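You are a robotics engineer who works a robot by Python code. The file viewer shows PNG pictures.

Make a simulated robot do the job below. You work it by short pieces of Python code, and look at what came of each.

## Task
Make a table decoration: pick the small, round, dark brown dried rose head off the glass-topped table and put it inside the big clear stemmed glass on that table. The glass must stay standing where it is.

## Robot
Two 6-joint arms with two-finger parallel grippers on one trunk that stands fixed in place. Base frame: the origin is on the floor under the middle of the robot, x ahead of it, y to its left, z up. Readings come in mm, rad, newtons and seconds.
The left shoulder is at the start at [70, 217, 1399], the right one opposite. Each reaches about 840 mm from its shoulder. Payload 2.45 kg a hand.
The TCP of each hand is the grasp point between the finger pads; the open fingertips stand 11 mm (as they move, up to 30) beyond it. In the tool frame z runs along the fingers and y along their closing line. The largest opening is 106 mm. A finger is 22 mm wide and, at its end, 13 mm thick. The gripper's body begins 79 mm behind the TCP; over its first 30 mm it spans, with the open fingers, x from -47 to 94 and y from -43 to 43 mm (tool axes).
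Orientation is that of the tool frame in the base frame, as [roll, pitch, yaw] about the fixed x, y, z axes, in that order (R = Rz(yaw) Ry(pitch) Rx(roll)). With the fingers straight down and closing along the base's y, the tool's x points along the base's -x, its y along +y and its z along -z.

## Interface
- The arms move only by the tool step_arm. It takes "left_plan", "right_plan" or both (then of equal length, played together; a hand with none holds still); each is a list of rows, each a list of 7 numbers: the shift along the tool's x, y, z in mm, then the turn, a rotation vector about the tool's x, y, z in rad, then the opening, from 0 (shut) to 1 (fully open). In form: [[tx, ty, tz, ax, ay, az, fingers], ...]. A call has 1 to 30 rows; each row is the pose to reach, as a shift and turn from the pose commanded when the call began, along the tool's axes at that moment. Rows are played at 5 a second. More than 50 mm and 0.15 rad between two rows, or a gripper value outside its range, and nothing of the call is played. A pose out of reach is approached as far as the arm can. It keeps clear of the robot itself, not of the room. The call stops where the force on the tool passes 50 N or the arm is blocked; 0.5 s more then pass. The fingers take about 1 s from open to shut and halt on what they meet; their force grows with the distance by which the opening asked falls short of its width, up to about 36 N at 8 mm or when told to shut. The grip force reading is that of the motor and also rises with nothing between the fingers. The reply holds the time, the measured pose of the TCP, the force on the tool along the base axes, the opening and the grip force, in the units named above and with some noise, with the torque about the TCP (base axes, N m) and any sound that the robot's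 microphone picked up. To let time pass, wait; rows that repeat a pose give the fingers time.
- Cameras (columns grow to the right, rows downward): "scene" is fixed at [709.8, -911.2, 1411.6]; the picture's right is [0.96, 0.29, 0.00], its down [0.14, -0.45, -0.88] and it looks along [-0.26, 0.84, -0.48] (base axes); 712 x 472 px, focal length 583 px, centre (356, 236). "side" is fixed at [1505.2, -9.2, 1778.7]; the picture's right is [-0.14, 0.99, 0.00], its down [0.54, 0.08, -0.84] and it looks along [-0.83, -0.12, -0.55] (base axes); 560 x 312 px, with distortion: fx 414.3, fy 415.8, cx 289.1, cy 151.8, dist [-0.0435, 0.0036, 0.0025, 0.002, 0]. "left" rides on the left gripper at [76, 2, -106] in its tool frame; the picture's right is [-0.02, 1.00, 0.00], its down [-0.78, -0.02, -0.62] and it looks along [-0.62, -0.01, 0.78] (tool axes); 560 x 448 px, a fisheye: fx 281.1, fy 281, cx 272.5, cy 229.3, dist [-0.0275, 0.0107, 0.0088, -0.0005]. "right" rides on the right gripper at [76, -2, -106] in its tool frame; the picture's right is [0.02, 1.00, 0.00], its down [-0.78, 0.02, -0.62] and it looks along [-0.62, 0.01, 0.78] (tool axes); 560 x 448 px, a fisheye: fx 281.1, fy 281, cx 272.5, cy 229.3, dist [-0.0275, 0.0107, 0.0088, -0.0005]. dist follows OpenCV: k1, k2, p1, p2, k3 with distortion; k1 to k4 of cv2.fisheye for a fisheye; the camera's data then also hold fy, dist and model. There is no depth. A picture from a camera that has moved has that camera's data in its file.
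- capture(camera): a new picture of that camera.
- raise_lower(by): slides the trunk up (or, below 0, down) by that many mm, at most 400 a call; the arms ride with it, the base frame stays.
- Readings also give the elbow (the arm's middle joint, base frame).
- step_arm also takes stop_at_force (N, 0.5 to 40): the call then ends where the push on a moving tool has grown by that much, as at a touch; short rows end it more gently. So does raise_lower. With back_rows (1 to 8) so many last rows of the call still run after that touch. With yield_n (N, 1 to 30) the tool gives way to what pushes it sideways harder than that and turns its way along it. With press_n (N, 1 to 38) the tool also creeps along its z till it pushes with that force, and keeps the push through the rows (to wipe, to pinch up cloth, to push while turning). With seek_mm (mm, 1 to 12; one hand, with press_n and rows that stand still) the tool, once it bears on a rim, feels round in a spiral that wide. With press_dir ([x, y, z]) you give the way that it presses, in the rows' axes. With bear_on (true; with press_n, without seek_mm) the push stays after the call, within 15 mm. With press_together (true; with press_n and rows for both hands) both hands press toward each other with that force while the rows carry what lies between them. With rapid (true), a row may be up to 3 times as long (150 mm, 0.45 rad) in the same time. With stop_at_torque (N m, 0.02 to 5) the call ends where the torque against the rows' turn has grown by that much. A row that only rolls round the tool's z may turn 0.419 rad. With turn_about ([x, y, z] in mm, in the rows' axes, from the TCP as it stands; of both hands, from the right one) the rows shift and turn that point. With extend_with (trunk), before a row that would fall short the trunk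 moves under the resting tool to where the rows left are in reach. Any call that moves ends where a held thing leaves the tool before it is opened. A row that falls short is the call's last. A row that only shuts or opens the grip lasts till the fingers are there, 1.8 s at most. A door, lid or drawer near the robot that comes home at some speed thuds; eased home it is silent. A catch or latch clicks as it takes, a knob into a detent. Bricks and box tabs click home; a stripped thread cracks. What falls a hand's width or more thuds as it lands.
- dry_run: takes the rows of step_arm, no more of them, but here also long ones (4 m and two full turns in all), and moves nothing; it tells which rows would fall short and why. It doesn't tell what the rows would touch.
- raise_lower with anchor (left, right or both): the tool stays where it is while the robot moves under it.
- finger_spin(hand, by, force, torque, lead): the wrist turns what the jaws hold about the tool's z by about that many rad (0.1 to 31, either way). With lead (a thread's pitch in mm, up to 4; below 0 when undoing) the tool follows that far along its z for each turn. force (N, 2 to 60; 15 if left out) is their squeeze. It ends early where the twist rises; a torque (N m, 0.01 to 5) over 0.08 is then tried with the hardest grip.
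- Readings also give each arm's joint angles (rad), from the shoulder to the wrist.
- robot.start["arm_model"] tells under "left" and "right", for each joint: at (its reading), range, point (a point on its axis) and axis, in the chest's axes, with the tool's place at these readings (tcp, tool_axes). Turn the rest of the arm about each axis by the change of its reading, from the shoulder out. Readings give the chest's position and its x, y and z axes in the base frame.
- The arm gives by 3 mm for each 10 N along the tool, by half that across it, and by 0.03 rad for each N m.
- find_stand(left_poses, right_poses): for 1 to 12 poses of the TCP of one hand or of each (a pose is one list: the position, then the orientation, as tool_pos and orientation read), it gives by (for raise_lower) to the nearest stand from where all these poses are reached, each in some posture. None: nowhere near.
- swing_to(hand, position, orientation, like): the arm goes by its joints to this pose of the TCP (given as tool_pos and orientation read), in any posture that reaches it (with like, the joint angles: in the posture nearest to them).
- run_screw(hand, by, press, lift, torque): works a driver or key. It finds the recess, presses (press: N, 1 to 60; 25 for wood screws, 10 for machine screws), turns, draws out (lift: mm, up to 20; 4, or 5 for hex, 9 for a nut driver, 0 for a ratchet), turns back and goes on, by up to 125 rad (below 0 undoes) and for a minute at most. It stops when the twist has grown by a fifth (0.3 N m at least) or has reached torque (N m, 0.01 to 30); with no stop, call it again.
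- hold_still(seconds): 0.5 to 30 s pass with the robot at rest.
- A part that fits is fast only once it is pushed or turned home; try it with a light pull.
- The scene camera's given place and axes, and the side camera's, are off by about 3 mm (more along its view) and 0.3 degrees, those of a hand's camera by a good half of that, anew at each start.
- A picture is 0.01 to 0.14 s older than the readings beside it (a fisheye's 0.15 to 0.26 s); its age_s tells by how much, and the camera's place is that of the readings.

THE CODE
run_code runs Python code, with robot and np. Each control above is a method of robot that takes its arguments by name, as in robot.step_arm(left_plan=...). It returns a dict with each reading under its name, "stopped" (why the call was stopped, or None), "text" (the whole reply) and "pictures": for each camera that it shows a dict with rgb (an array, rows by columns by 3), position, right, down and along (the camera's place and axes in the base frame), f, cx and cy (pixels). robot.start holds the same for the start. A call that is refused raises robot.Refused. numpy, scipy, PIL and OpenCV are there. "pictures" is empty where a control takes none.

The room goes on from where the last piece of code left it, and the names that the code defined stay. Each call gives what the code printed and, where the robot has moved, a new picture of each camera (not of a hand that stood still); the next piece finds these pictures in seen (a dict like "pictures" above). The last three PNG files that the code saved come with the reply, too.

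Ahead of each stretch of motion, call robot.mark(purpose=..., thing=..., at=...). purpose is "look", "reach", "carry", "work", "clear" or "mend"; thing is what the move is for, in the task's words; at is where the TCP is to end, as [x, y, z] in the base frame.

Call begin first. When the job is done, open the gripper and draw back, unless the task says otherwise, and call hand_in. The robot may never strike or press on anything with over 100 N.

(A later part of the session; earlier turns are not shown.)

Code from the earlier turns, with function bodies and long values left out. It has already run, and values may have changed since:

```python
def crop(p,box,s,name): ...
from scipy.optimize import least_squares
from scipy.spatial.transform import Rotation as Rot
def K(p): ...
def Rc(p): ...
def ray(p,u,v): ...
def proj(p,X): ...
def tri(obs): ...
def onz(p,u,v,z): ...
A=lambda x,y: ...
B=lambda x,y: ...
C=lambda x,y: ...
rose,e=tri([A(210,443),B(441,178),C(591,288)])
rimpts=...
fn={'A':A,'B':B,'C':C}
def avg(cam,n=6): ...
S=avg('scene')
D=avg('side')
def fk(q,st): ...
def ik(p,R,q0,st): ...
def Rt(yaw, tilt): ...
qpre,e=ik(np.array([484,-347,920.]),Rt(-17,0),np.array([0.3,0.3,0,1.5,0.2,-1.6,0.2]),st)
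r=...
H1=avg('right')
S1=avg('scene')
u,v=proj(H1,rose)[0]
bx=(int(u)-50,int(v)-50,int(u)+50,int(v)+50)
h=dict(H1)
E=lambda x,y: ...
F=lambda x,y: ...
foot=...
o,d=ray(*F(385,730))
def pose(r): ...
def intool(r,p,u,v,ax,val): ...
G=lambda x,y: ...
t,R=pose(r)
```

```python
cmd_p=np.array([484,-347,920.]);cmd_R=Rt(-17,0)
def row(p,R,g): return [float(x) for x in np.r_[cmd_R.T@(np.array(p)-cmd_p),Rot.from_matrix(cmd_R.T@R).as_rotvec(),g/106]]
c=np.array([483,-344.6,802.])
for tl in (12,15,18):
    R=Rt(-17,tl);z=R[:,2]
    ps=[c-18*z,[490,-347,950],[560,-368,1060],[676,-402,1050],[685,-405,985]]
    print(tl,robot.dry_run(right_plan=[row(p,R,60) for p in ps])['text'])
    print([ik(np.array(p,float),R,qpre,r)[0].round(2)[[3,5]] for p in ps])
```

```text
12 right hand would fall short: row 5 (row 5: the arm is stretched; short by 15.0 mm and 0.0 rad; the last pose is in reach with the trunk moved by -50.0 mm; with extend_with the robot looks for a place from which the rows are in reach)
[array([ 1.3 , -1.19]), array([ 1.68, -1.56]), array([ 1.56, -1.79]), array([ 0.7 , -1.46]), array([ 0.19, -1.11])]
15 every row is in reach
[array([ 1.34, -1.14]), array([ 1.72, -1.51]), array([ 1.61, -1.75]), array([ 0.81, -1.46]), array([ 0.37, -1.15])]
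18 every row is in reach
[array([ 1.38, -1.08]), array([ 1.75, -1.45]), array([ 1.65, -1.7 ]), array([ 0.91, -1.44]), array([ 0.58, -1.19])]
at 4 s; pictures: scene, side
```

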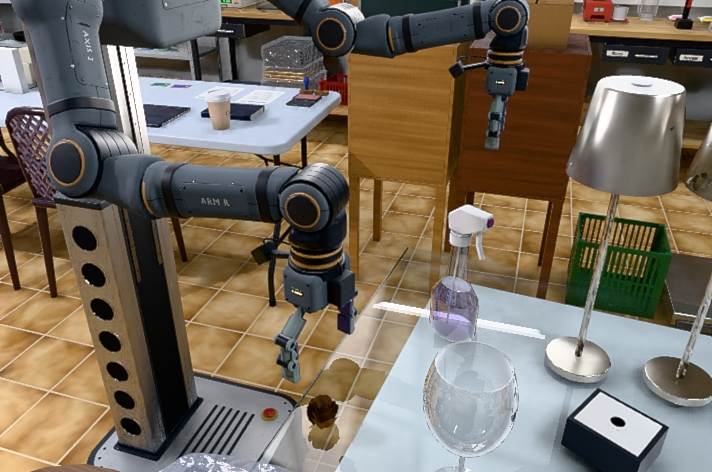

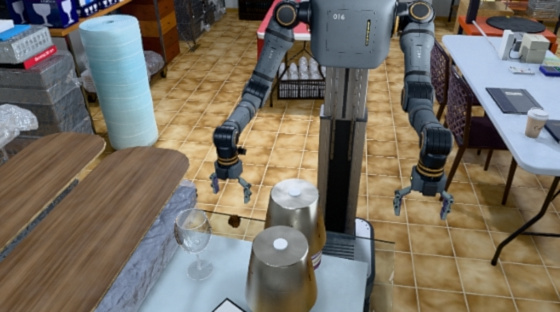

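```python
def go(poses,**kw):
    global cmd_p,cmd_R
    r=robot.step_arm(right_plan=[row(*x) for x in poses],**kw)
    if r['stopped']: cmd_p,cmd_R=pose(r)
    else: cmd_p,cmd_R=np.array(poses[-1][0],float),poses[-1][1]
    print('\n'.join(l for l in r['text'].split('\n') if not l.startswith(('left','chest axes','trunk'))),'\nstopped',r['stopped'],'cmd',cmd_p.round(1))
    return r
ss=lambda t:(lambda t:t*t*(3-2*t))(min(max(t,0),1))
RG=Rt(-17,18);pg=c-18*RG[:,2]
robot.mark(purpose='reach',thing='dried rose head',at=[float(x) for x in pg])
n=10
r=go([(cmd_p+(pg-cmd_p)*ss(i/n),Rt(-17,18*ss(i/8)),106-46*ss(i/8)) for i in range(1,n+1)])
H2=avg('right');S2=avg('scene')
h=dict(H2);h['rgb']=255*(H2['rgb']/255)**.6
crop(h,(175,100,375,260),5,'a.png')
crop(S2,(270,350,370,460),8,'b.png')
```

```text
clock: 6.7
right_tool_pos: [476.3, -342.1, 819.8]
right_orientation: [3.14, 0.314, 2.843]
right_wrist_force: [0.3, 0.4, 0.1]
right_moment: [-0.01, -0.02, 0.01]
right_opening: 59.2
right_grasp_force: 0.0
right_joint angles: [-0.005, 0.279, 0.0, 1.395, 0.197, -1.089, 0.276]
right_elbow: [98.5, -298.4, 1113.5]
right joints allow a turn about the tool's z of: [2.618, -3.142]
chest position: [5.3, -0.6, 1397.1] 
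stopped None cmd [ 477.7 -343.   819.1]
at 7 s; pictures: scene, right, side, a.png, b.png
```

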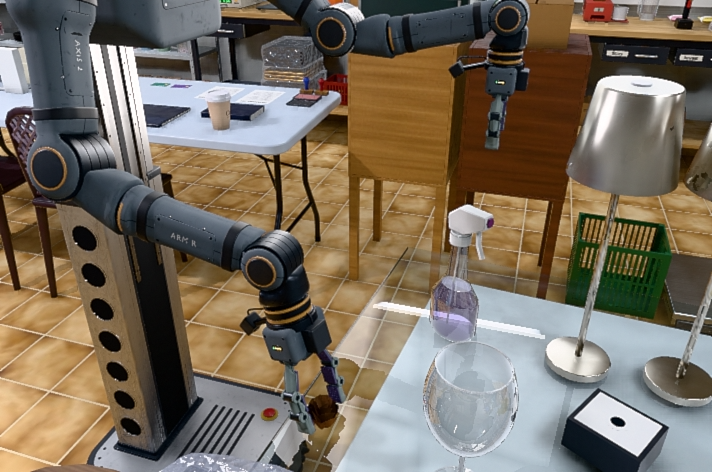

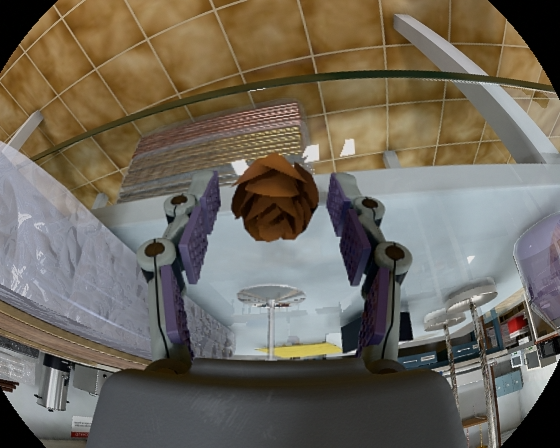

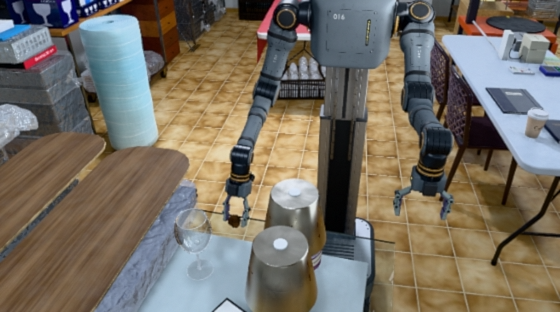

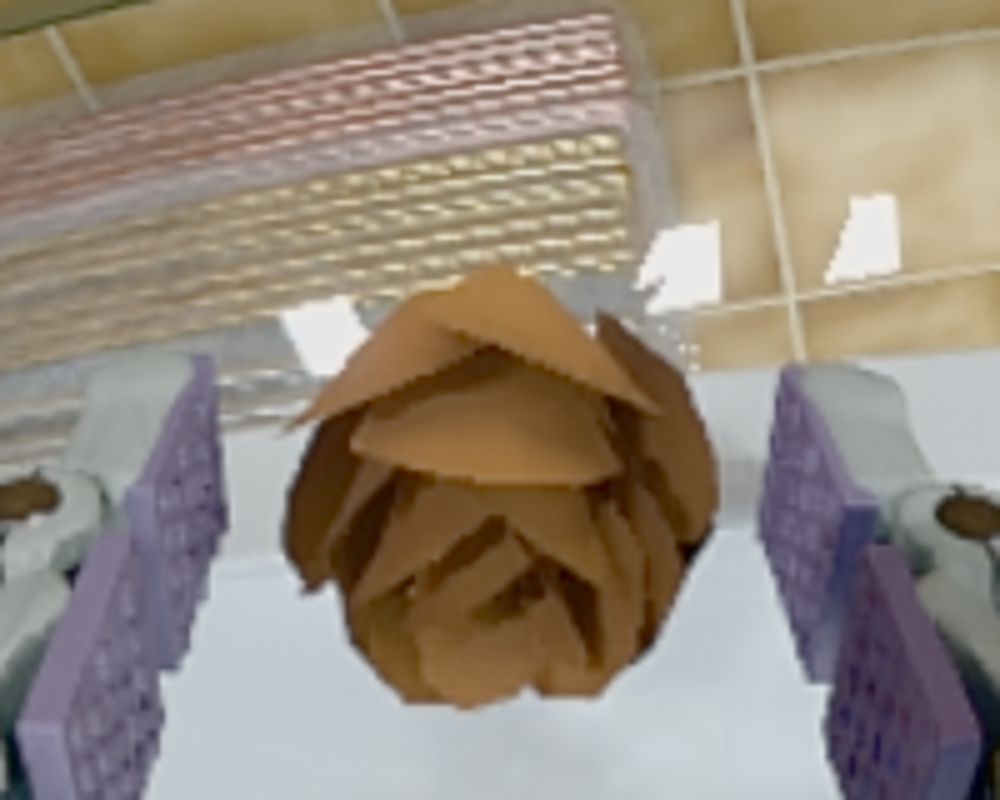

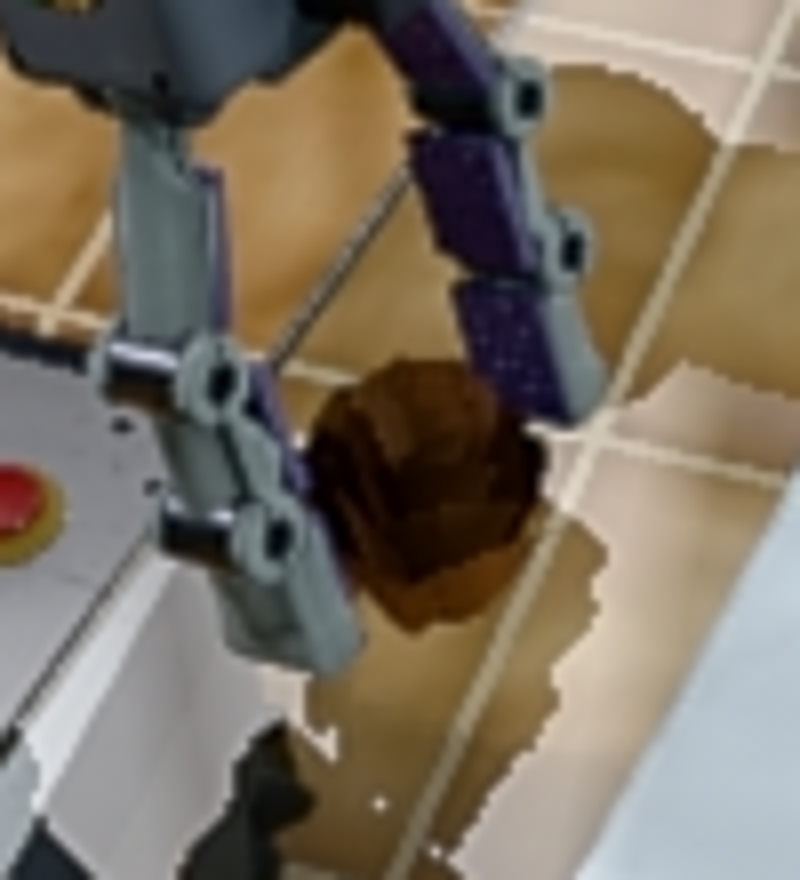

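```python
J=lambda x,y:(H2,175+x/5-.5,100+y/5-.5)
r2=r
print('tips',intool(r,*J(212,355),0,10),intool(r,*J(228,522),0,-10),intool(r,*J(783,367),0,10),intool(r,*J(757,532),0,-10))
print('outer',intool(r,*J(90,375),0,11),intool(r,*J(900,388),0,11),intool(r,*J(65,460),0,11),intool(r,*J(925,480),0,11))
print('knuckle',intool(r,H2,163.5,205,0,12),intool(r,H2,384.5,209,0,12),intool(r,H2,179,199,0,12))
X,e=tri([A(210,443),E(487,428),J(500,495),C(591,288)]);t,R=pose(r);print(X,e,R.T@(X-t))
X,e=tri([E(487,428),J(500,495)]);print(X,e,R.T@(X-t))
print(intool(r,*J(283,520),0,0),intool(r,*J(720,490),0,0))
print('base',tri([E(480,365),J(497,272)]))
```

```text
tips [ 10.  -28.5  25.5] [-10.  -28.1  23.9] [10.  31.6 25.3] [-10.   31.   23.8]
outer [ 11.  -40.2  19.3] [11.  43.  19.9] [ 11.  -38.4   2.2] [11.  40.8  1.5]
knuckle [ 12.  -45.9 -10.5] [ 12.   49.2 -10.5] [ 12.  -40.1  -5.8]
[ 484.53005672 -345.02321038  803.61588213] [1.6, 2.5, 2.5, 4.6] [-3.30046631 -0.4015894  18.08729697]
[ 482.16203811 -342.67436133  805.12593753] [0.8, 0.8] [-0.95710351  1.15045225 15.74108966]
[  0.  -19.4   9.1] [ 0.  24.6 16.2]
base (array([ 488.54255234, -344.77601772,  762.69130535]), [0.7, 0.7])
at 7 s; pictures: none, as the robot has not moved
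```

```python
r=go([(cmd_p,cmd_R,g) for g in (50,42.5,42.5)])
```

```text
clock: 8.0
right_tool_pos: [475.9, -342.1, 819.8]
right_orientation: [3.14, 0.311, 2.844]
right_wrist_force: [-0.1, -1.1, 1.1]
right_mean force: [-0.11, -0.03, 0.19]
right_moment: [-0.02, -0.04, -0.02]
right_opening: 48.9
right_grasp_force: 21.3
right_joint angles: [-0.005, 0.279, 0.0, 1.395, 0.199, -1.091, 0.276]
right_elbow: [98.5, -298.4, 1113.5]
right joints allow a turn about the tool's z of: [2.618, -3.142]
chest position: [5.3, -0.7, 1397.1] 
stopped None cmd [ 477.7 -343.   819.1]
at 8 s; pictures: scene, right, side
```

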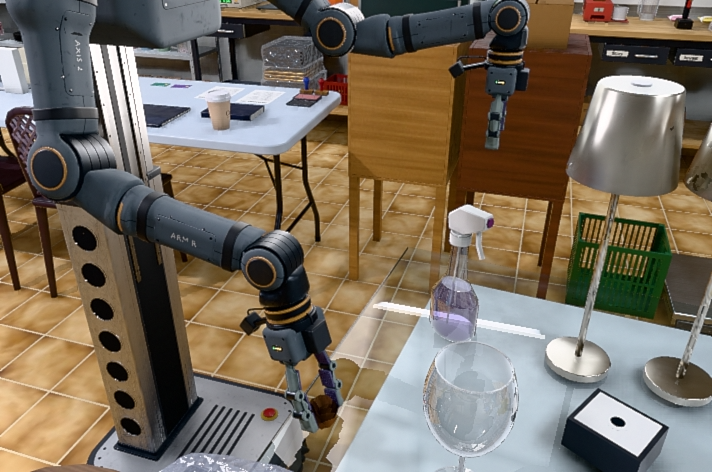

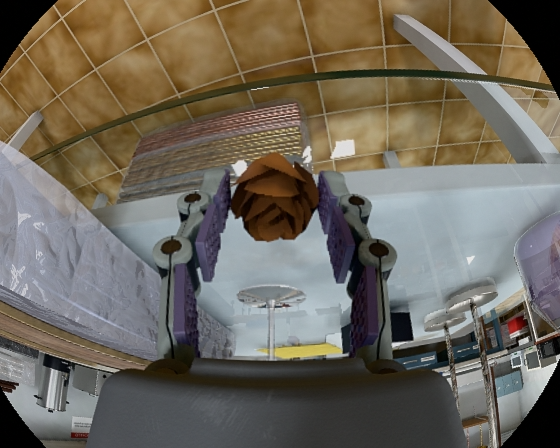

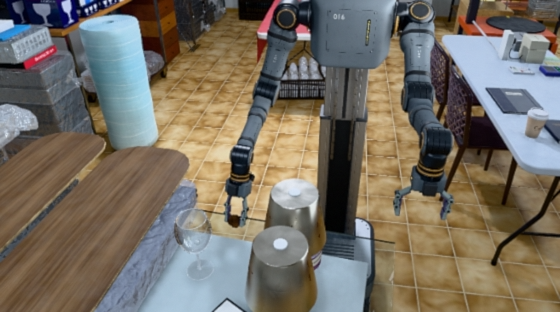

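```python
gc=np.array([685.5,-405,988.])
pe=gc+[0,0,48]-16*RG[:,2]
cp=[cmd_p.copy(),cmd_p+[0,0,210],pe+[-95,29,85],pe]
bez=lambda t:(1-t)**3*cp[0]+3*t*(1-t)**2*cp[1]+3*t*t*(1-t)*cp[2]+t**3*cp[3]
n=22
pts=np.array([bez(ss(i/n)) for i in range(1,n+1)])
cc=pts+16*RG[:,2]
rad=np.hypot(*(cc[:,:2]-gc[:2]).T)
clear=np.hypot(np.maximum(rad-55,0),np.maximum(cc[:,2]-988,0))-25
step=np.linalg.norm(np.diff(np.vstack([cmd_p,pts]),axis=0),axis=1)
print(clear.round(),step.max())
plan=[(p,RG,42.5) for p in pts]
dr=robot.dry_run(right_plan=[row(*x) for x in plan])['text'];print(dr)
if clear.min()>20 and 'every row' in dr:
    robot.mark(purpose='carry',thing='dried rose head',at=[float(x) for x in pe])
    r=go(plan)
    H3=avg('right');S3=avg('scene');D3=avg('side')
    crop(H3,(175,70,375,260),5,'a.png')
    crop(S3,(410,270,530,410),7,'b.png')
    crop(D3,(160,170,230,260),10,'c.png')
```

```text
[132. 132. 131. 129. 126. 121. 114. 105.  93.  82.  73.  67.  62.  58.  54.  51.  47.  41.  34.  29.  25.  23.] 28.77781897521325
every row is in reach
clock: 13.7
right_tool_pos: [680.1, -403.6, 1053.3]
right_orientation: [3.14, 0.316, 2.845]
right_wrist_force: [-0.2, 0.7, -0.3]
right_moment: [-0.02, 0.01, 0.02]
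right_opening: 48.9
right_grasp_force: 20.9
right_joint angles: [0.824, 0.326, 0.0, 0.918, 0.195, -1.445, 0.096]
right_elbow: [297.9, -314.6, 1226.4]
right joints allow a turn about the tool's z of: [2.793, -2.967]
chest position: [4.5, -1.4, 1398.2] 
stopped None cmd [ 680.8 -403.6 1051.2]
at 14 s; pictures: scene, right, side, a.png, b.png, c.png
```

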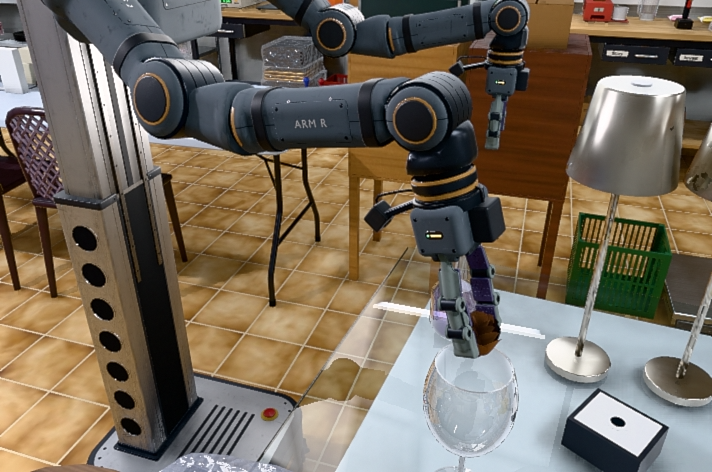

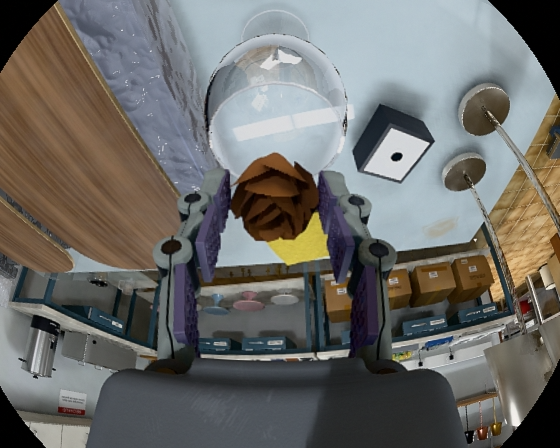

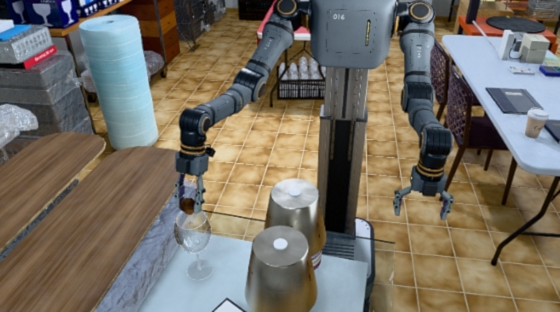

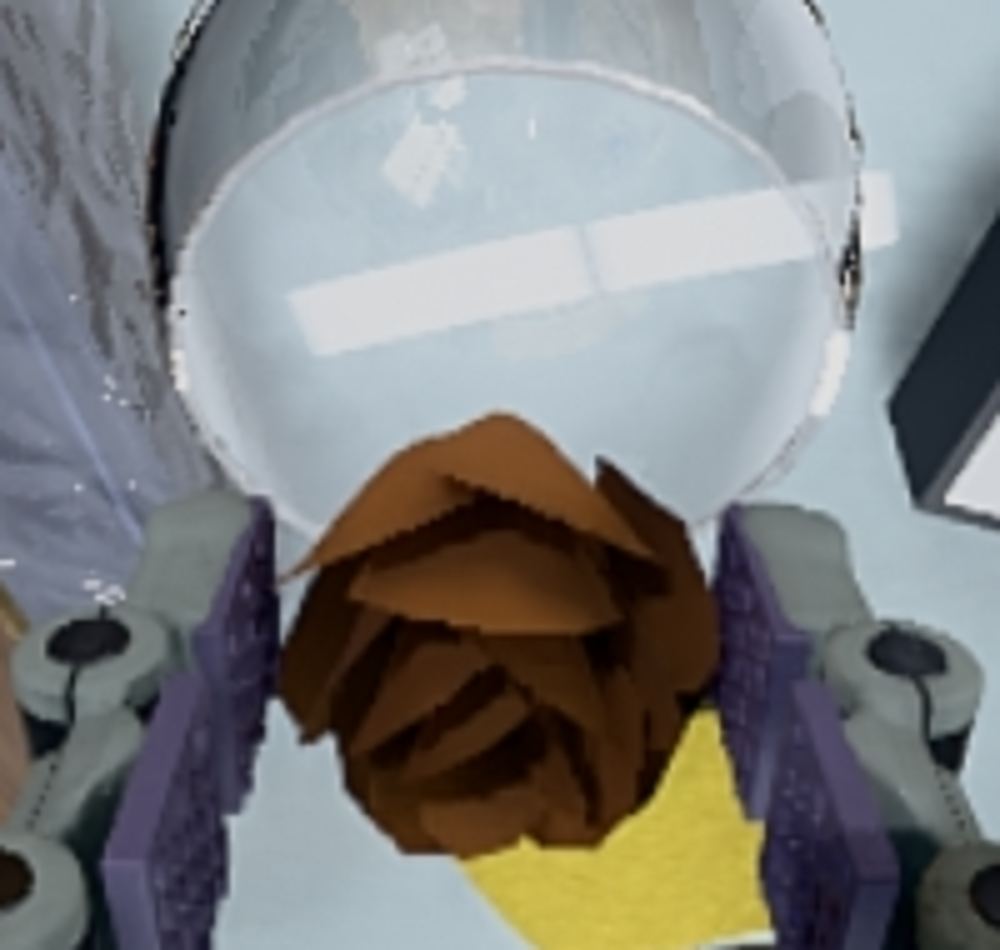

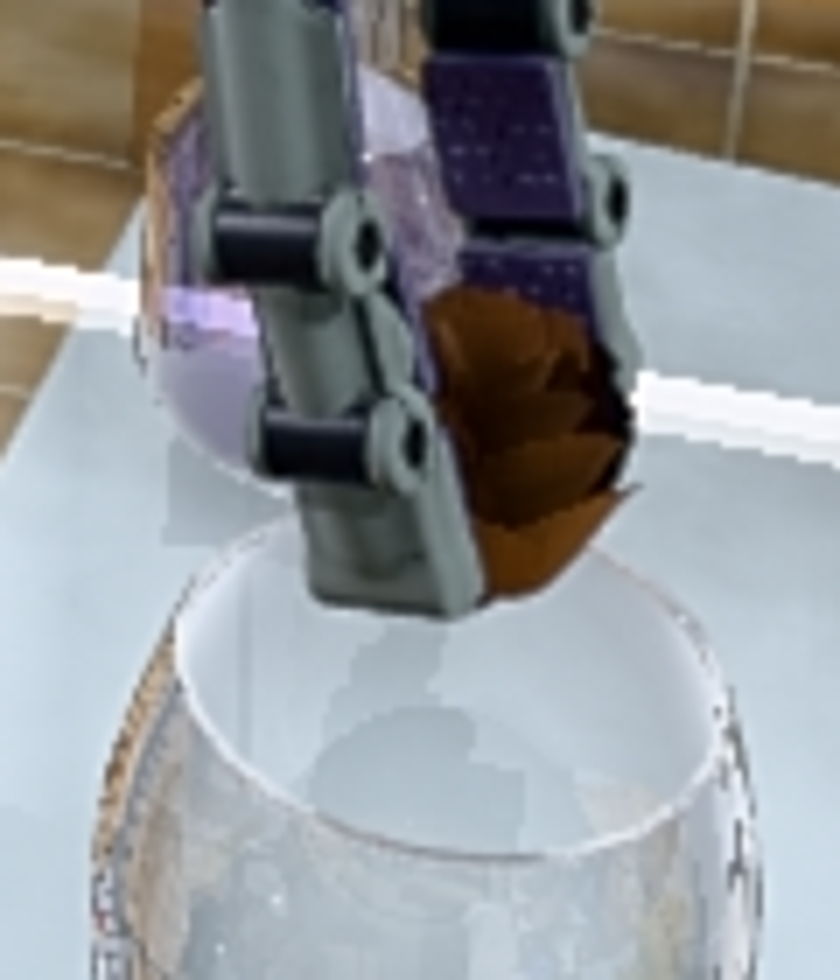

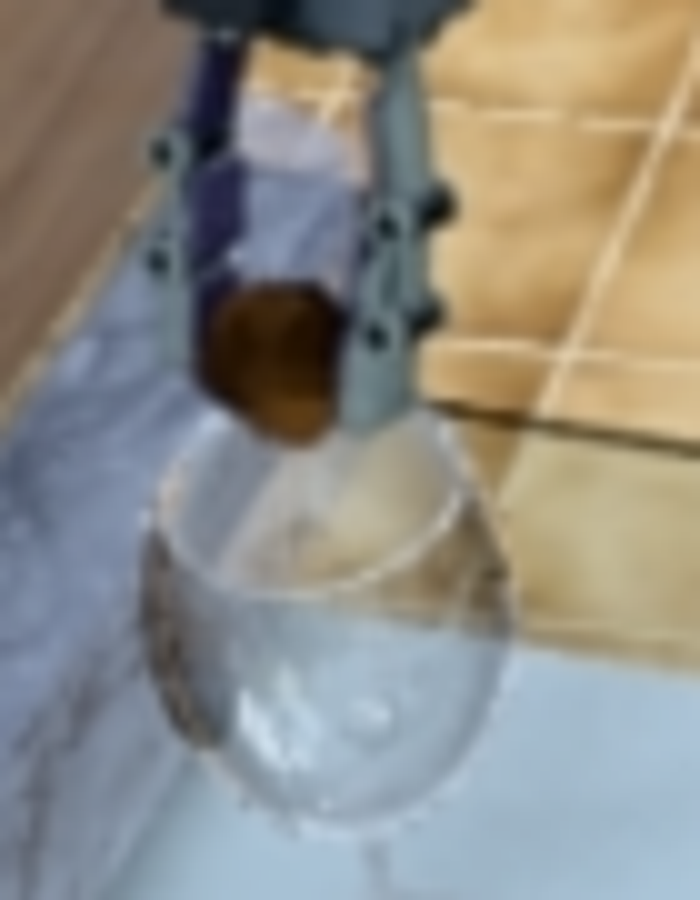

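```python
r3=r
L=lambda x,y:(H3,175+x/5-.5,70+y/5-.5)
M=lambda x,y:(S3,410+x/7-.5,270+y/7-.5)
fn['L']=L;fn['M']=M
rimpts['L']=[(178,320),(190,245),(235,172),(300,118),(380,82),(500,65),(600,74),(700,110),(775,168),(820,235),(838,340),(820,405),(775,472),(190,405),(235,470),(300,530)]
rimpts['M']=[(177,650),(190,600),(245,545),(200,725),(250,775),(330,822),(430,850),(520,858),(610,842),(690,790),(722,720),(700,640),(630,572)]
for keys in ('LM','LB','LMB','LMBC'):
    def res(q):
        return [np.hypot(*(onz(*fn[k](*xy),q[2])[:2]-q[:2]))-q[3] for k in keys for xy in rimpts[k]]
    s=least_squares(res,[687,-406,988,40]);print(keys,s.x.round(1),np.round(s.fun,1))
for k in 'LM':
  for z in (985,988,991):
    s=least_squares(lambda q:[np.hypot(*(onz(*fn[k](*xy),z)[:2]-q[:2]))-q[2] for xy in rimpts[k]],[687,-406,40]);print(k,z,s.x.round(1),np.abs(s.fun).max().round(2))
print('tips',intool(r,*L(268,497),0,10),intool(r,*L(726,506),0,10))
print('outer',intool(r,*L(148,520),0,11),intool(r,*L(845,532),0,11),intool(r,*L(130,595),0,11),intool(r,*L(862,605),0,11))
print('knuckle',intool(r,*L(12,685),0,12),intool(r,*L(981,695),0,12))
t,R=pose(r)
print(proj(S3,[t+R@np.array(x) for x in ([-11,-37,25],[11,-37,25],[-10,-24.5,27],[-12,-36,-4.5])])*7+3.5-np.array([410,270])*7)
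print('cam',R.T@(H3['position']-t))
```

```text
LM [ 688.  -403.3  986.4   42.3] [-0.   0.4  0.4  0.4  0.3 -0.   0.3  0.7  0.9  1.   1.   0.8  0.8  0.8  0.5  1.9 -0.6 -1.1 -2.1  0.  -0.4 -0.6 -0.8 -0.2  0.  -0.4 -0.6 -1.1 -2.1]
LB [ 688.2 -403.7  986.5   42.6] [-0.6 -0.1  0.2  0.3  0.3  0.1  0.4  0.9  1.1  1.1  1.   0.8  0.6  0.1 -0.2  1.   0.5 -0.  -0.2 -2.8 -2.3 -0.9 -0.6 -0.7]
LMB [ 688.  -403.7  986.5   42.2] [-0.3  0.2  0.4  0.5  0.5  0.3  0.7  1.2  1.5  1.5  1.5  1.2  1.1  0.4  0.2  1.5 -0.4 -0.9 -1.9  0.  -0.5 -0.6 -0.9 -0.2 -0.  -0.4 -0.5 -0.9 -1.8
  0.9  0.3  0.  -2.4 -1.9 -0.3 -0.1 -0.2]
LMBC [ 686.9 -404.6  988.3   42.1] [-1.7 -1.  -0.4  0.   0.3  0.5  1.2  2.   2.3  2.4  2.3  1.9  1.4 -1.3 -1.6 -0.2 -1.4 -2.3 -3.6 -0.2 -0.2  0.2  0.4  1.3  1.6  1.2  0.7 -0.4 -2.1
  0.1 -0.   0.4 -1.7 -1.2 -0.2 -0.6 -1.1  1.3  4.   2.8 -0.3 -1.8 -2.1 -1.5 -1.2]
L 985 [ 689.6 -403.5   43.5] 0.84
L 988 [ 687.3 -402.9   42.6] 0.83
L 991 [ 685.  -402.3   41.7] 0.81
M 985 [ 688.1 -402.6   41.4] 0.7
M 988 [ 688.2 -406.2   41.1] 0.7
M 991 [ 688.4 -409.8   40.8] 0.69
tips [ 10.  -23.3  30.3] [10.  26.4 30.5]
outer [ 11. -35.  23.] [11.  38.2 23.6] [ 11.  -33.5   7.3] [11.  36.6  8.2]
knuckle [ 12.  -40.3  -9.6] [12.  43.9 -8.2]
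[[434.42074429 594.90949335]
 [296.50353085 579.044483  ]
 [466.79071369 558.97956466]
 [401.87929692 410.71485672]]
cam [  76.86877866   -0.4522321  -106.14474246]
at 14 s; pictures: none, as the robot has not moved
```

```python
pr=np.array([cmd_p[0]+1.6,cmd_p[1]+0.8,1016.5])
robot.mark(purpose='carry',thing='dried rose head',at=[float(x) for x in pr])
n=8
r=go([(cmd_p+(pr-cmd_p)*ss(i/n),RG,42.5) for i in range(1,n+1)],stop_at_force=4)
H4=avg('right');S4=avg('scene');D4=avg('side')
crop(H4,(175,90,375,260),5,'a.png')
crop(S4,(410,290,530,420),7,'b.png')
crop(D4,(160,180,230,260),10,'c.png')
```

```text
clock: 15.9
right_tool_pos: [681.4, -402.1, 1017.8]
right_orientation: [3.14, 0.316, 2.845]
right_wrist_force: [0.6, -0.2, -0.7]
right_moment: [-0.01, 0.01, 0.02]
right_opening: 48.9
right_grasp_force: 20.9
right_joint angles: [0.822, 0.311, 0.0, 0.813, 0.185, -1.339, 0.086]
right_elbow: [297.2, -310.6, 1225.8]
right joints allow a turn about the tool's z of: [2.793, -2.967]
chest position: [4.5, -1.3, 1398.2] 
stopped None cmd [ 682.4 -402.8 1016.5]
at 16 s; pictures: scene, right, side, a.png, b.png, c.png
```

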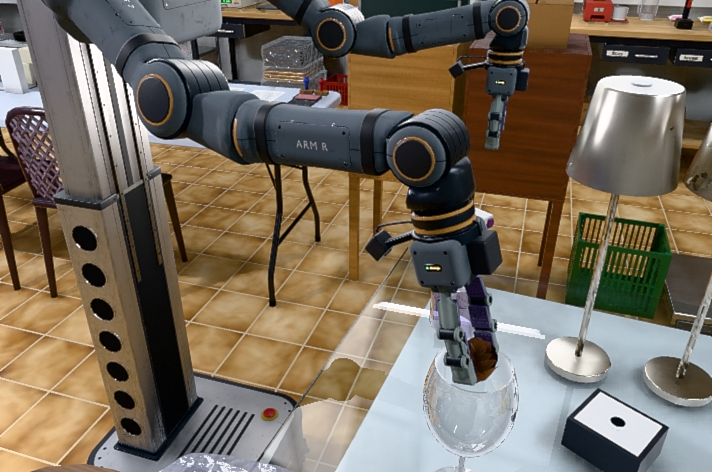

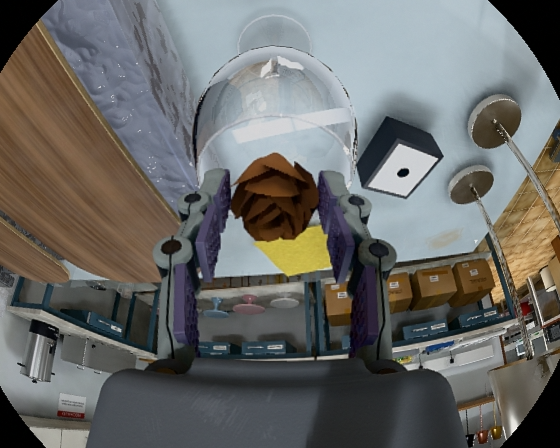

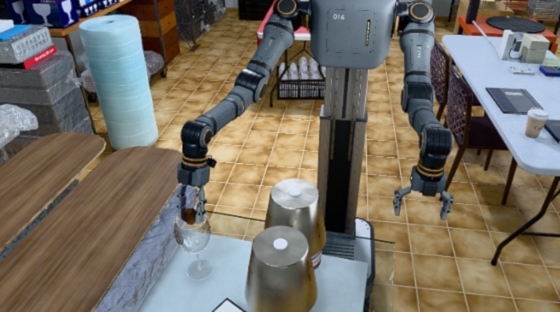

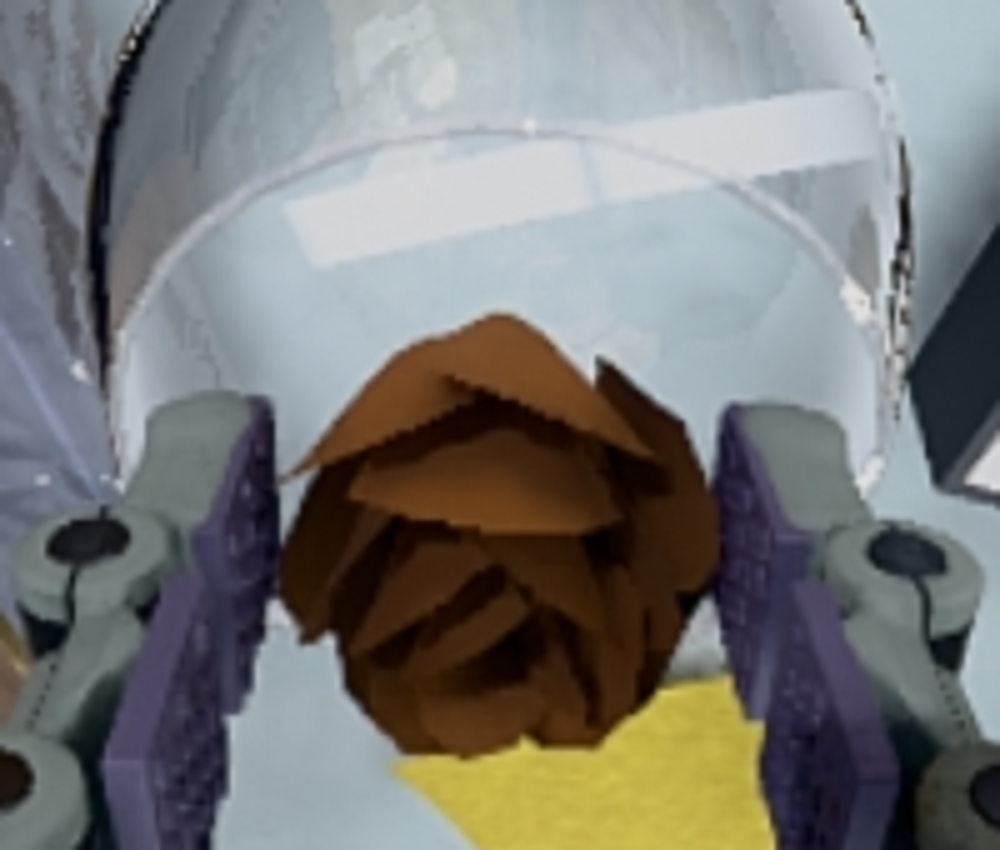

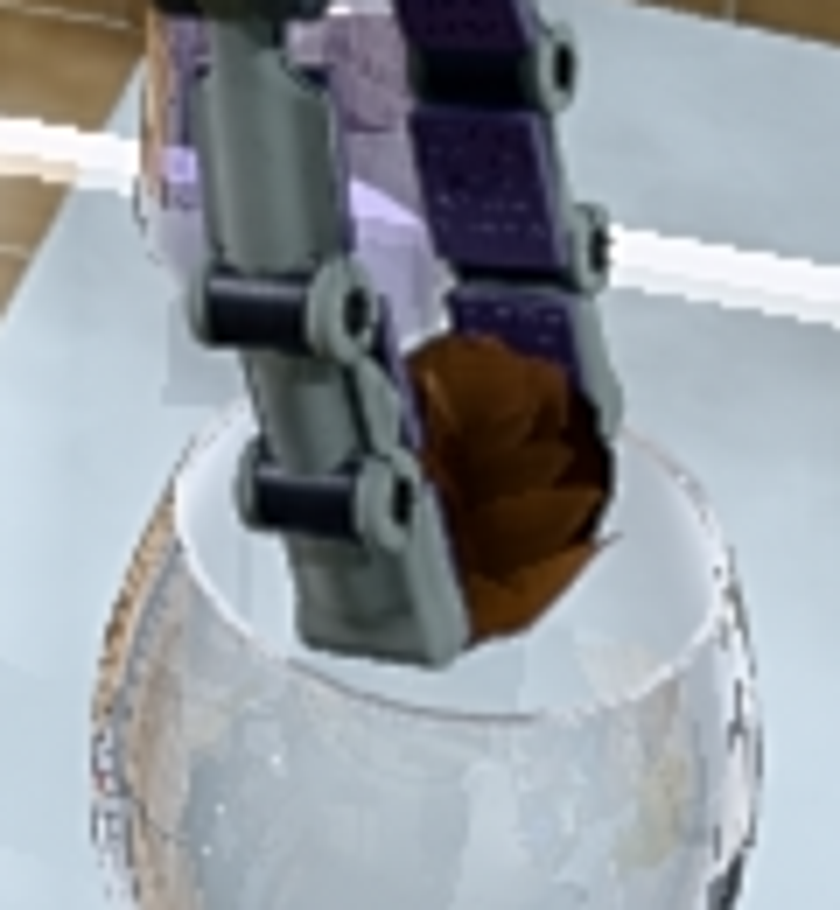

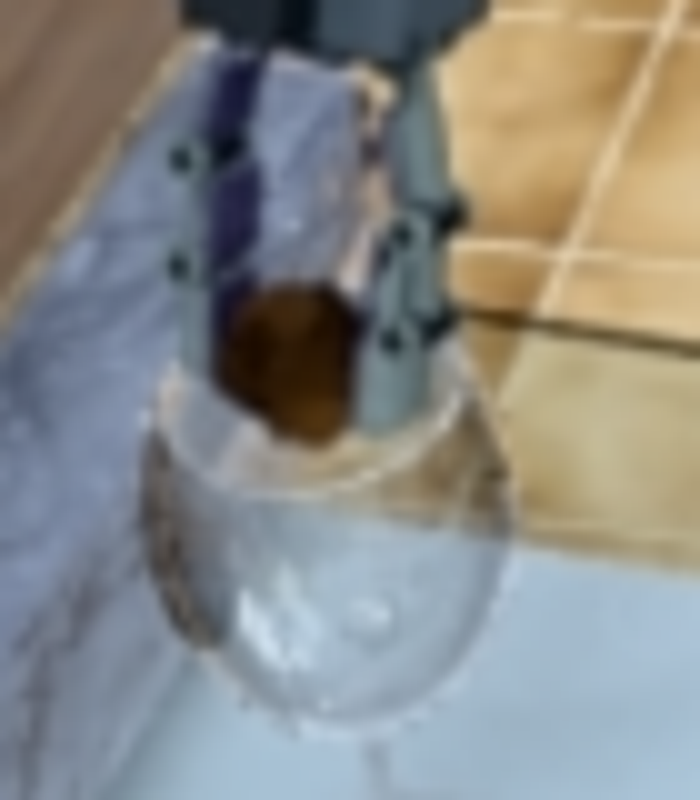

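```python
robot.mark(purpose='clear',thing='dried rose head',at=[float(x) for x in cmd_p])
r=go([(cmd_p,RG,50),(cmd_p,RG,55.5)])
```

```text
clock: 16.6
right_tool_pos: [681.2, -402.6, 1018.1]
right_orientation: [-3.141, 0.315, 2.845]
right_wrist_force: [1.1, 0.9, 0.0]
right_mean force: [0.4, -0.56, 0.27]
right_moment: [-0.02, -0.01, 0.01]
right_opening: 54.7
right_grasp_force: 0.1
right_joint angles: [0.824, 0.312, 0.0, 0.812, 0.187, -1.34, 0.084]
right_elbow: [298.4, -306.3, 1229.0]
right joints allow a turn about the tool's z of: [2.793, -2.967]
chest position: [4.5, -1.4, 1398.3]
heard: thud 
stopped None cmd [ 682.4 -402.8 1016.5]
at 17 s; pictures: scene, right, side
```

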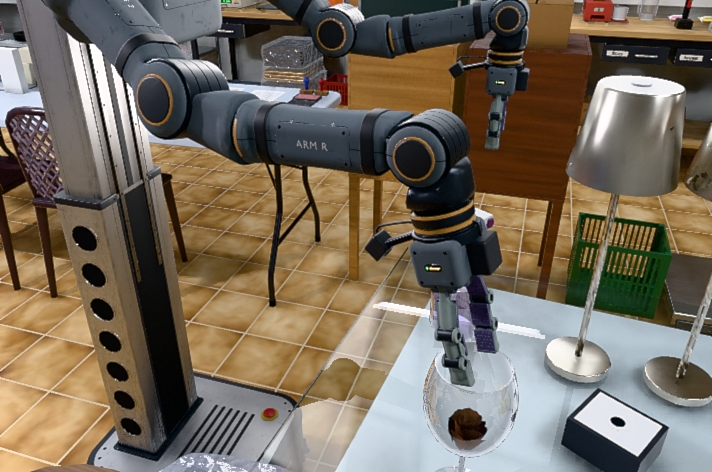

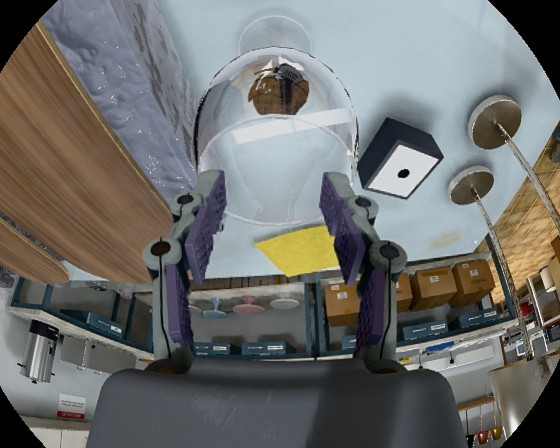

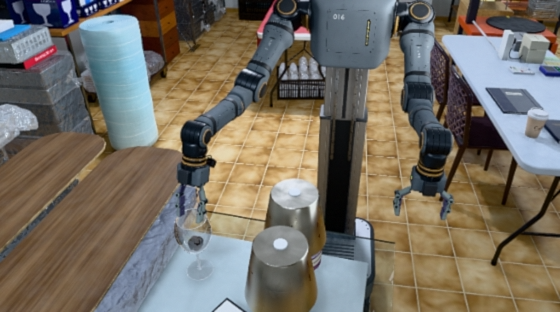

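```python
pe=np.array([580,-372,1130.])
cp=[cmd_p.copy(),cmd_p+[0,0,70],pe+[55,-17,-15],pe]
n=11
plan=[(bez(ss(i/n)),RG,55.5+50.5*ss((i-4)/7)) for i in range(1,n+1)]
dr=robot.dry_run(right_plan=[row(*x) for x in plan])['text'];print(dr)
if 'every row' in dr:
    robot.mark(purpose='clear',thing='stemmed glass',at=[float(x) for x in pe])
    r=go(plan)
    S5=avg('scene');D5=avg('side')
    def pair(a,b,box,s,name):
        x0,y0,x1,y1=box
        im=np.hstack([a['rgb'][y0:y1,x0:x1],b['rgb'][y0:y1,x0:x1]])
        crop({'rgb':im},(0,0,im.shape[1],im.shape[0]),s,name)
    pair(S,S5,(410,325,530,472),5,'a.png');pair(D,D5,(165,200,225,290),8,'b.png')
```

```text
every row is in reach
clock: 19.3
right_tool_pos: [578.3, -372.1, 1129.1]
right_orientation: [3.141, 0.317, 2.846]
right_wrist_force: [0.4, 0.1, -0.4]
right_moment: [-0.03, 0.01, -0.03]
right_opening: 105.8
right_grasp_force: 0.0
right_joint angles: [0.51, 0.468, 0.0, 1.658, 0.38, -1.852, 0.295]
right_elbow: [226.2, -351.3, 1182.2]
right joints allow a turn about the tool's z of: [2.618, -3.142]
chest position: [5.1, -1.0, 1398.3] 
stopped None cmd [ 580. -372. 1130.]
at 19 s; pictures: scene, right, side, a.png, b.png
```

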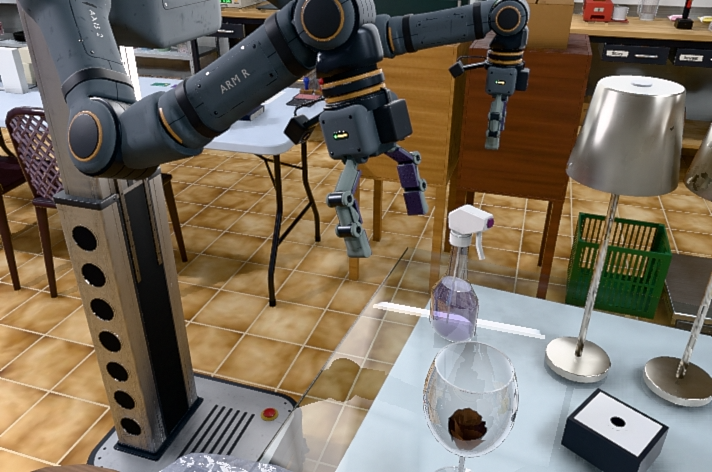

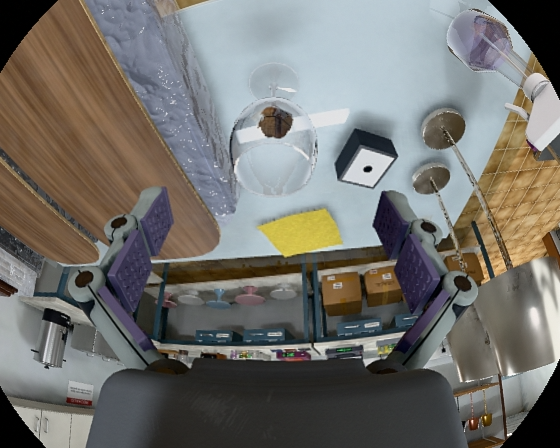

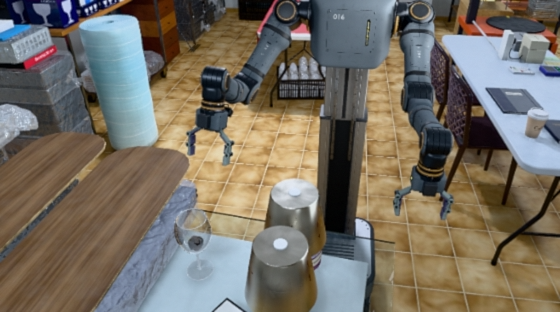

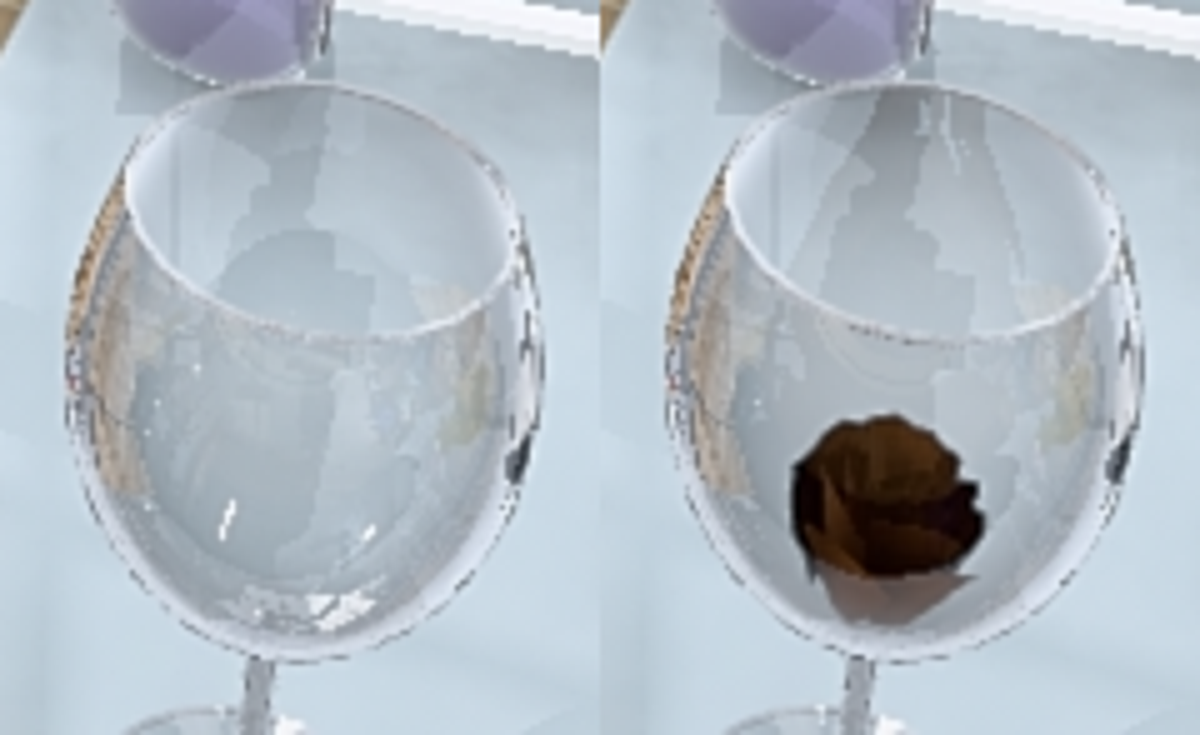

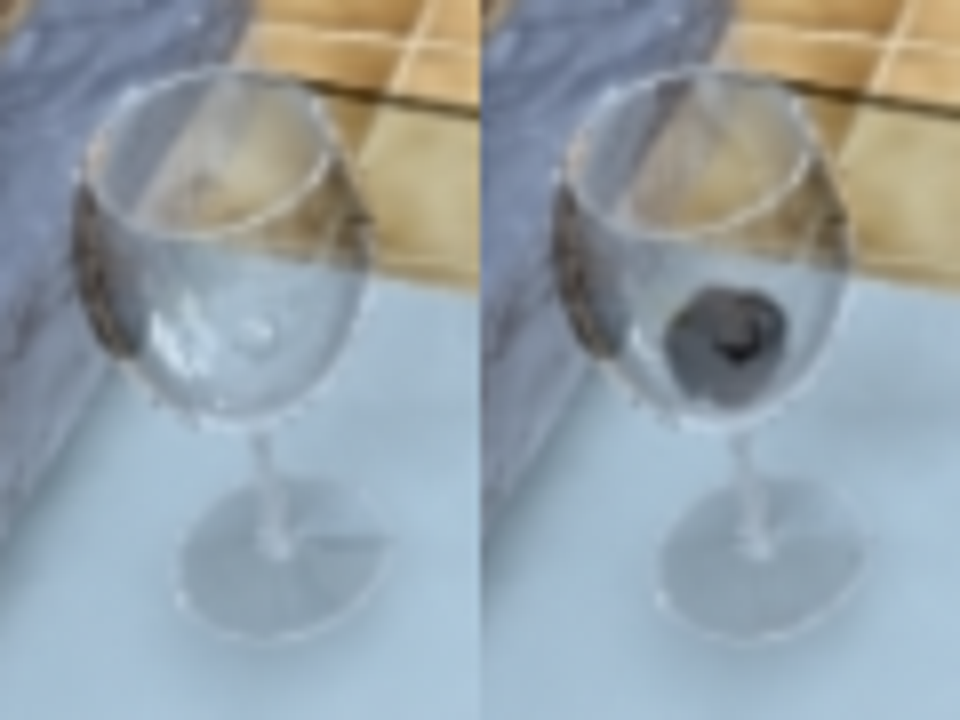

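Request:
hand_in()

```text
Handed in.
```

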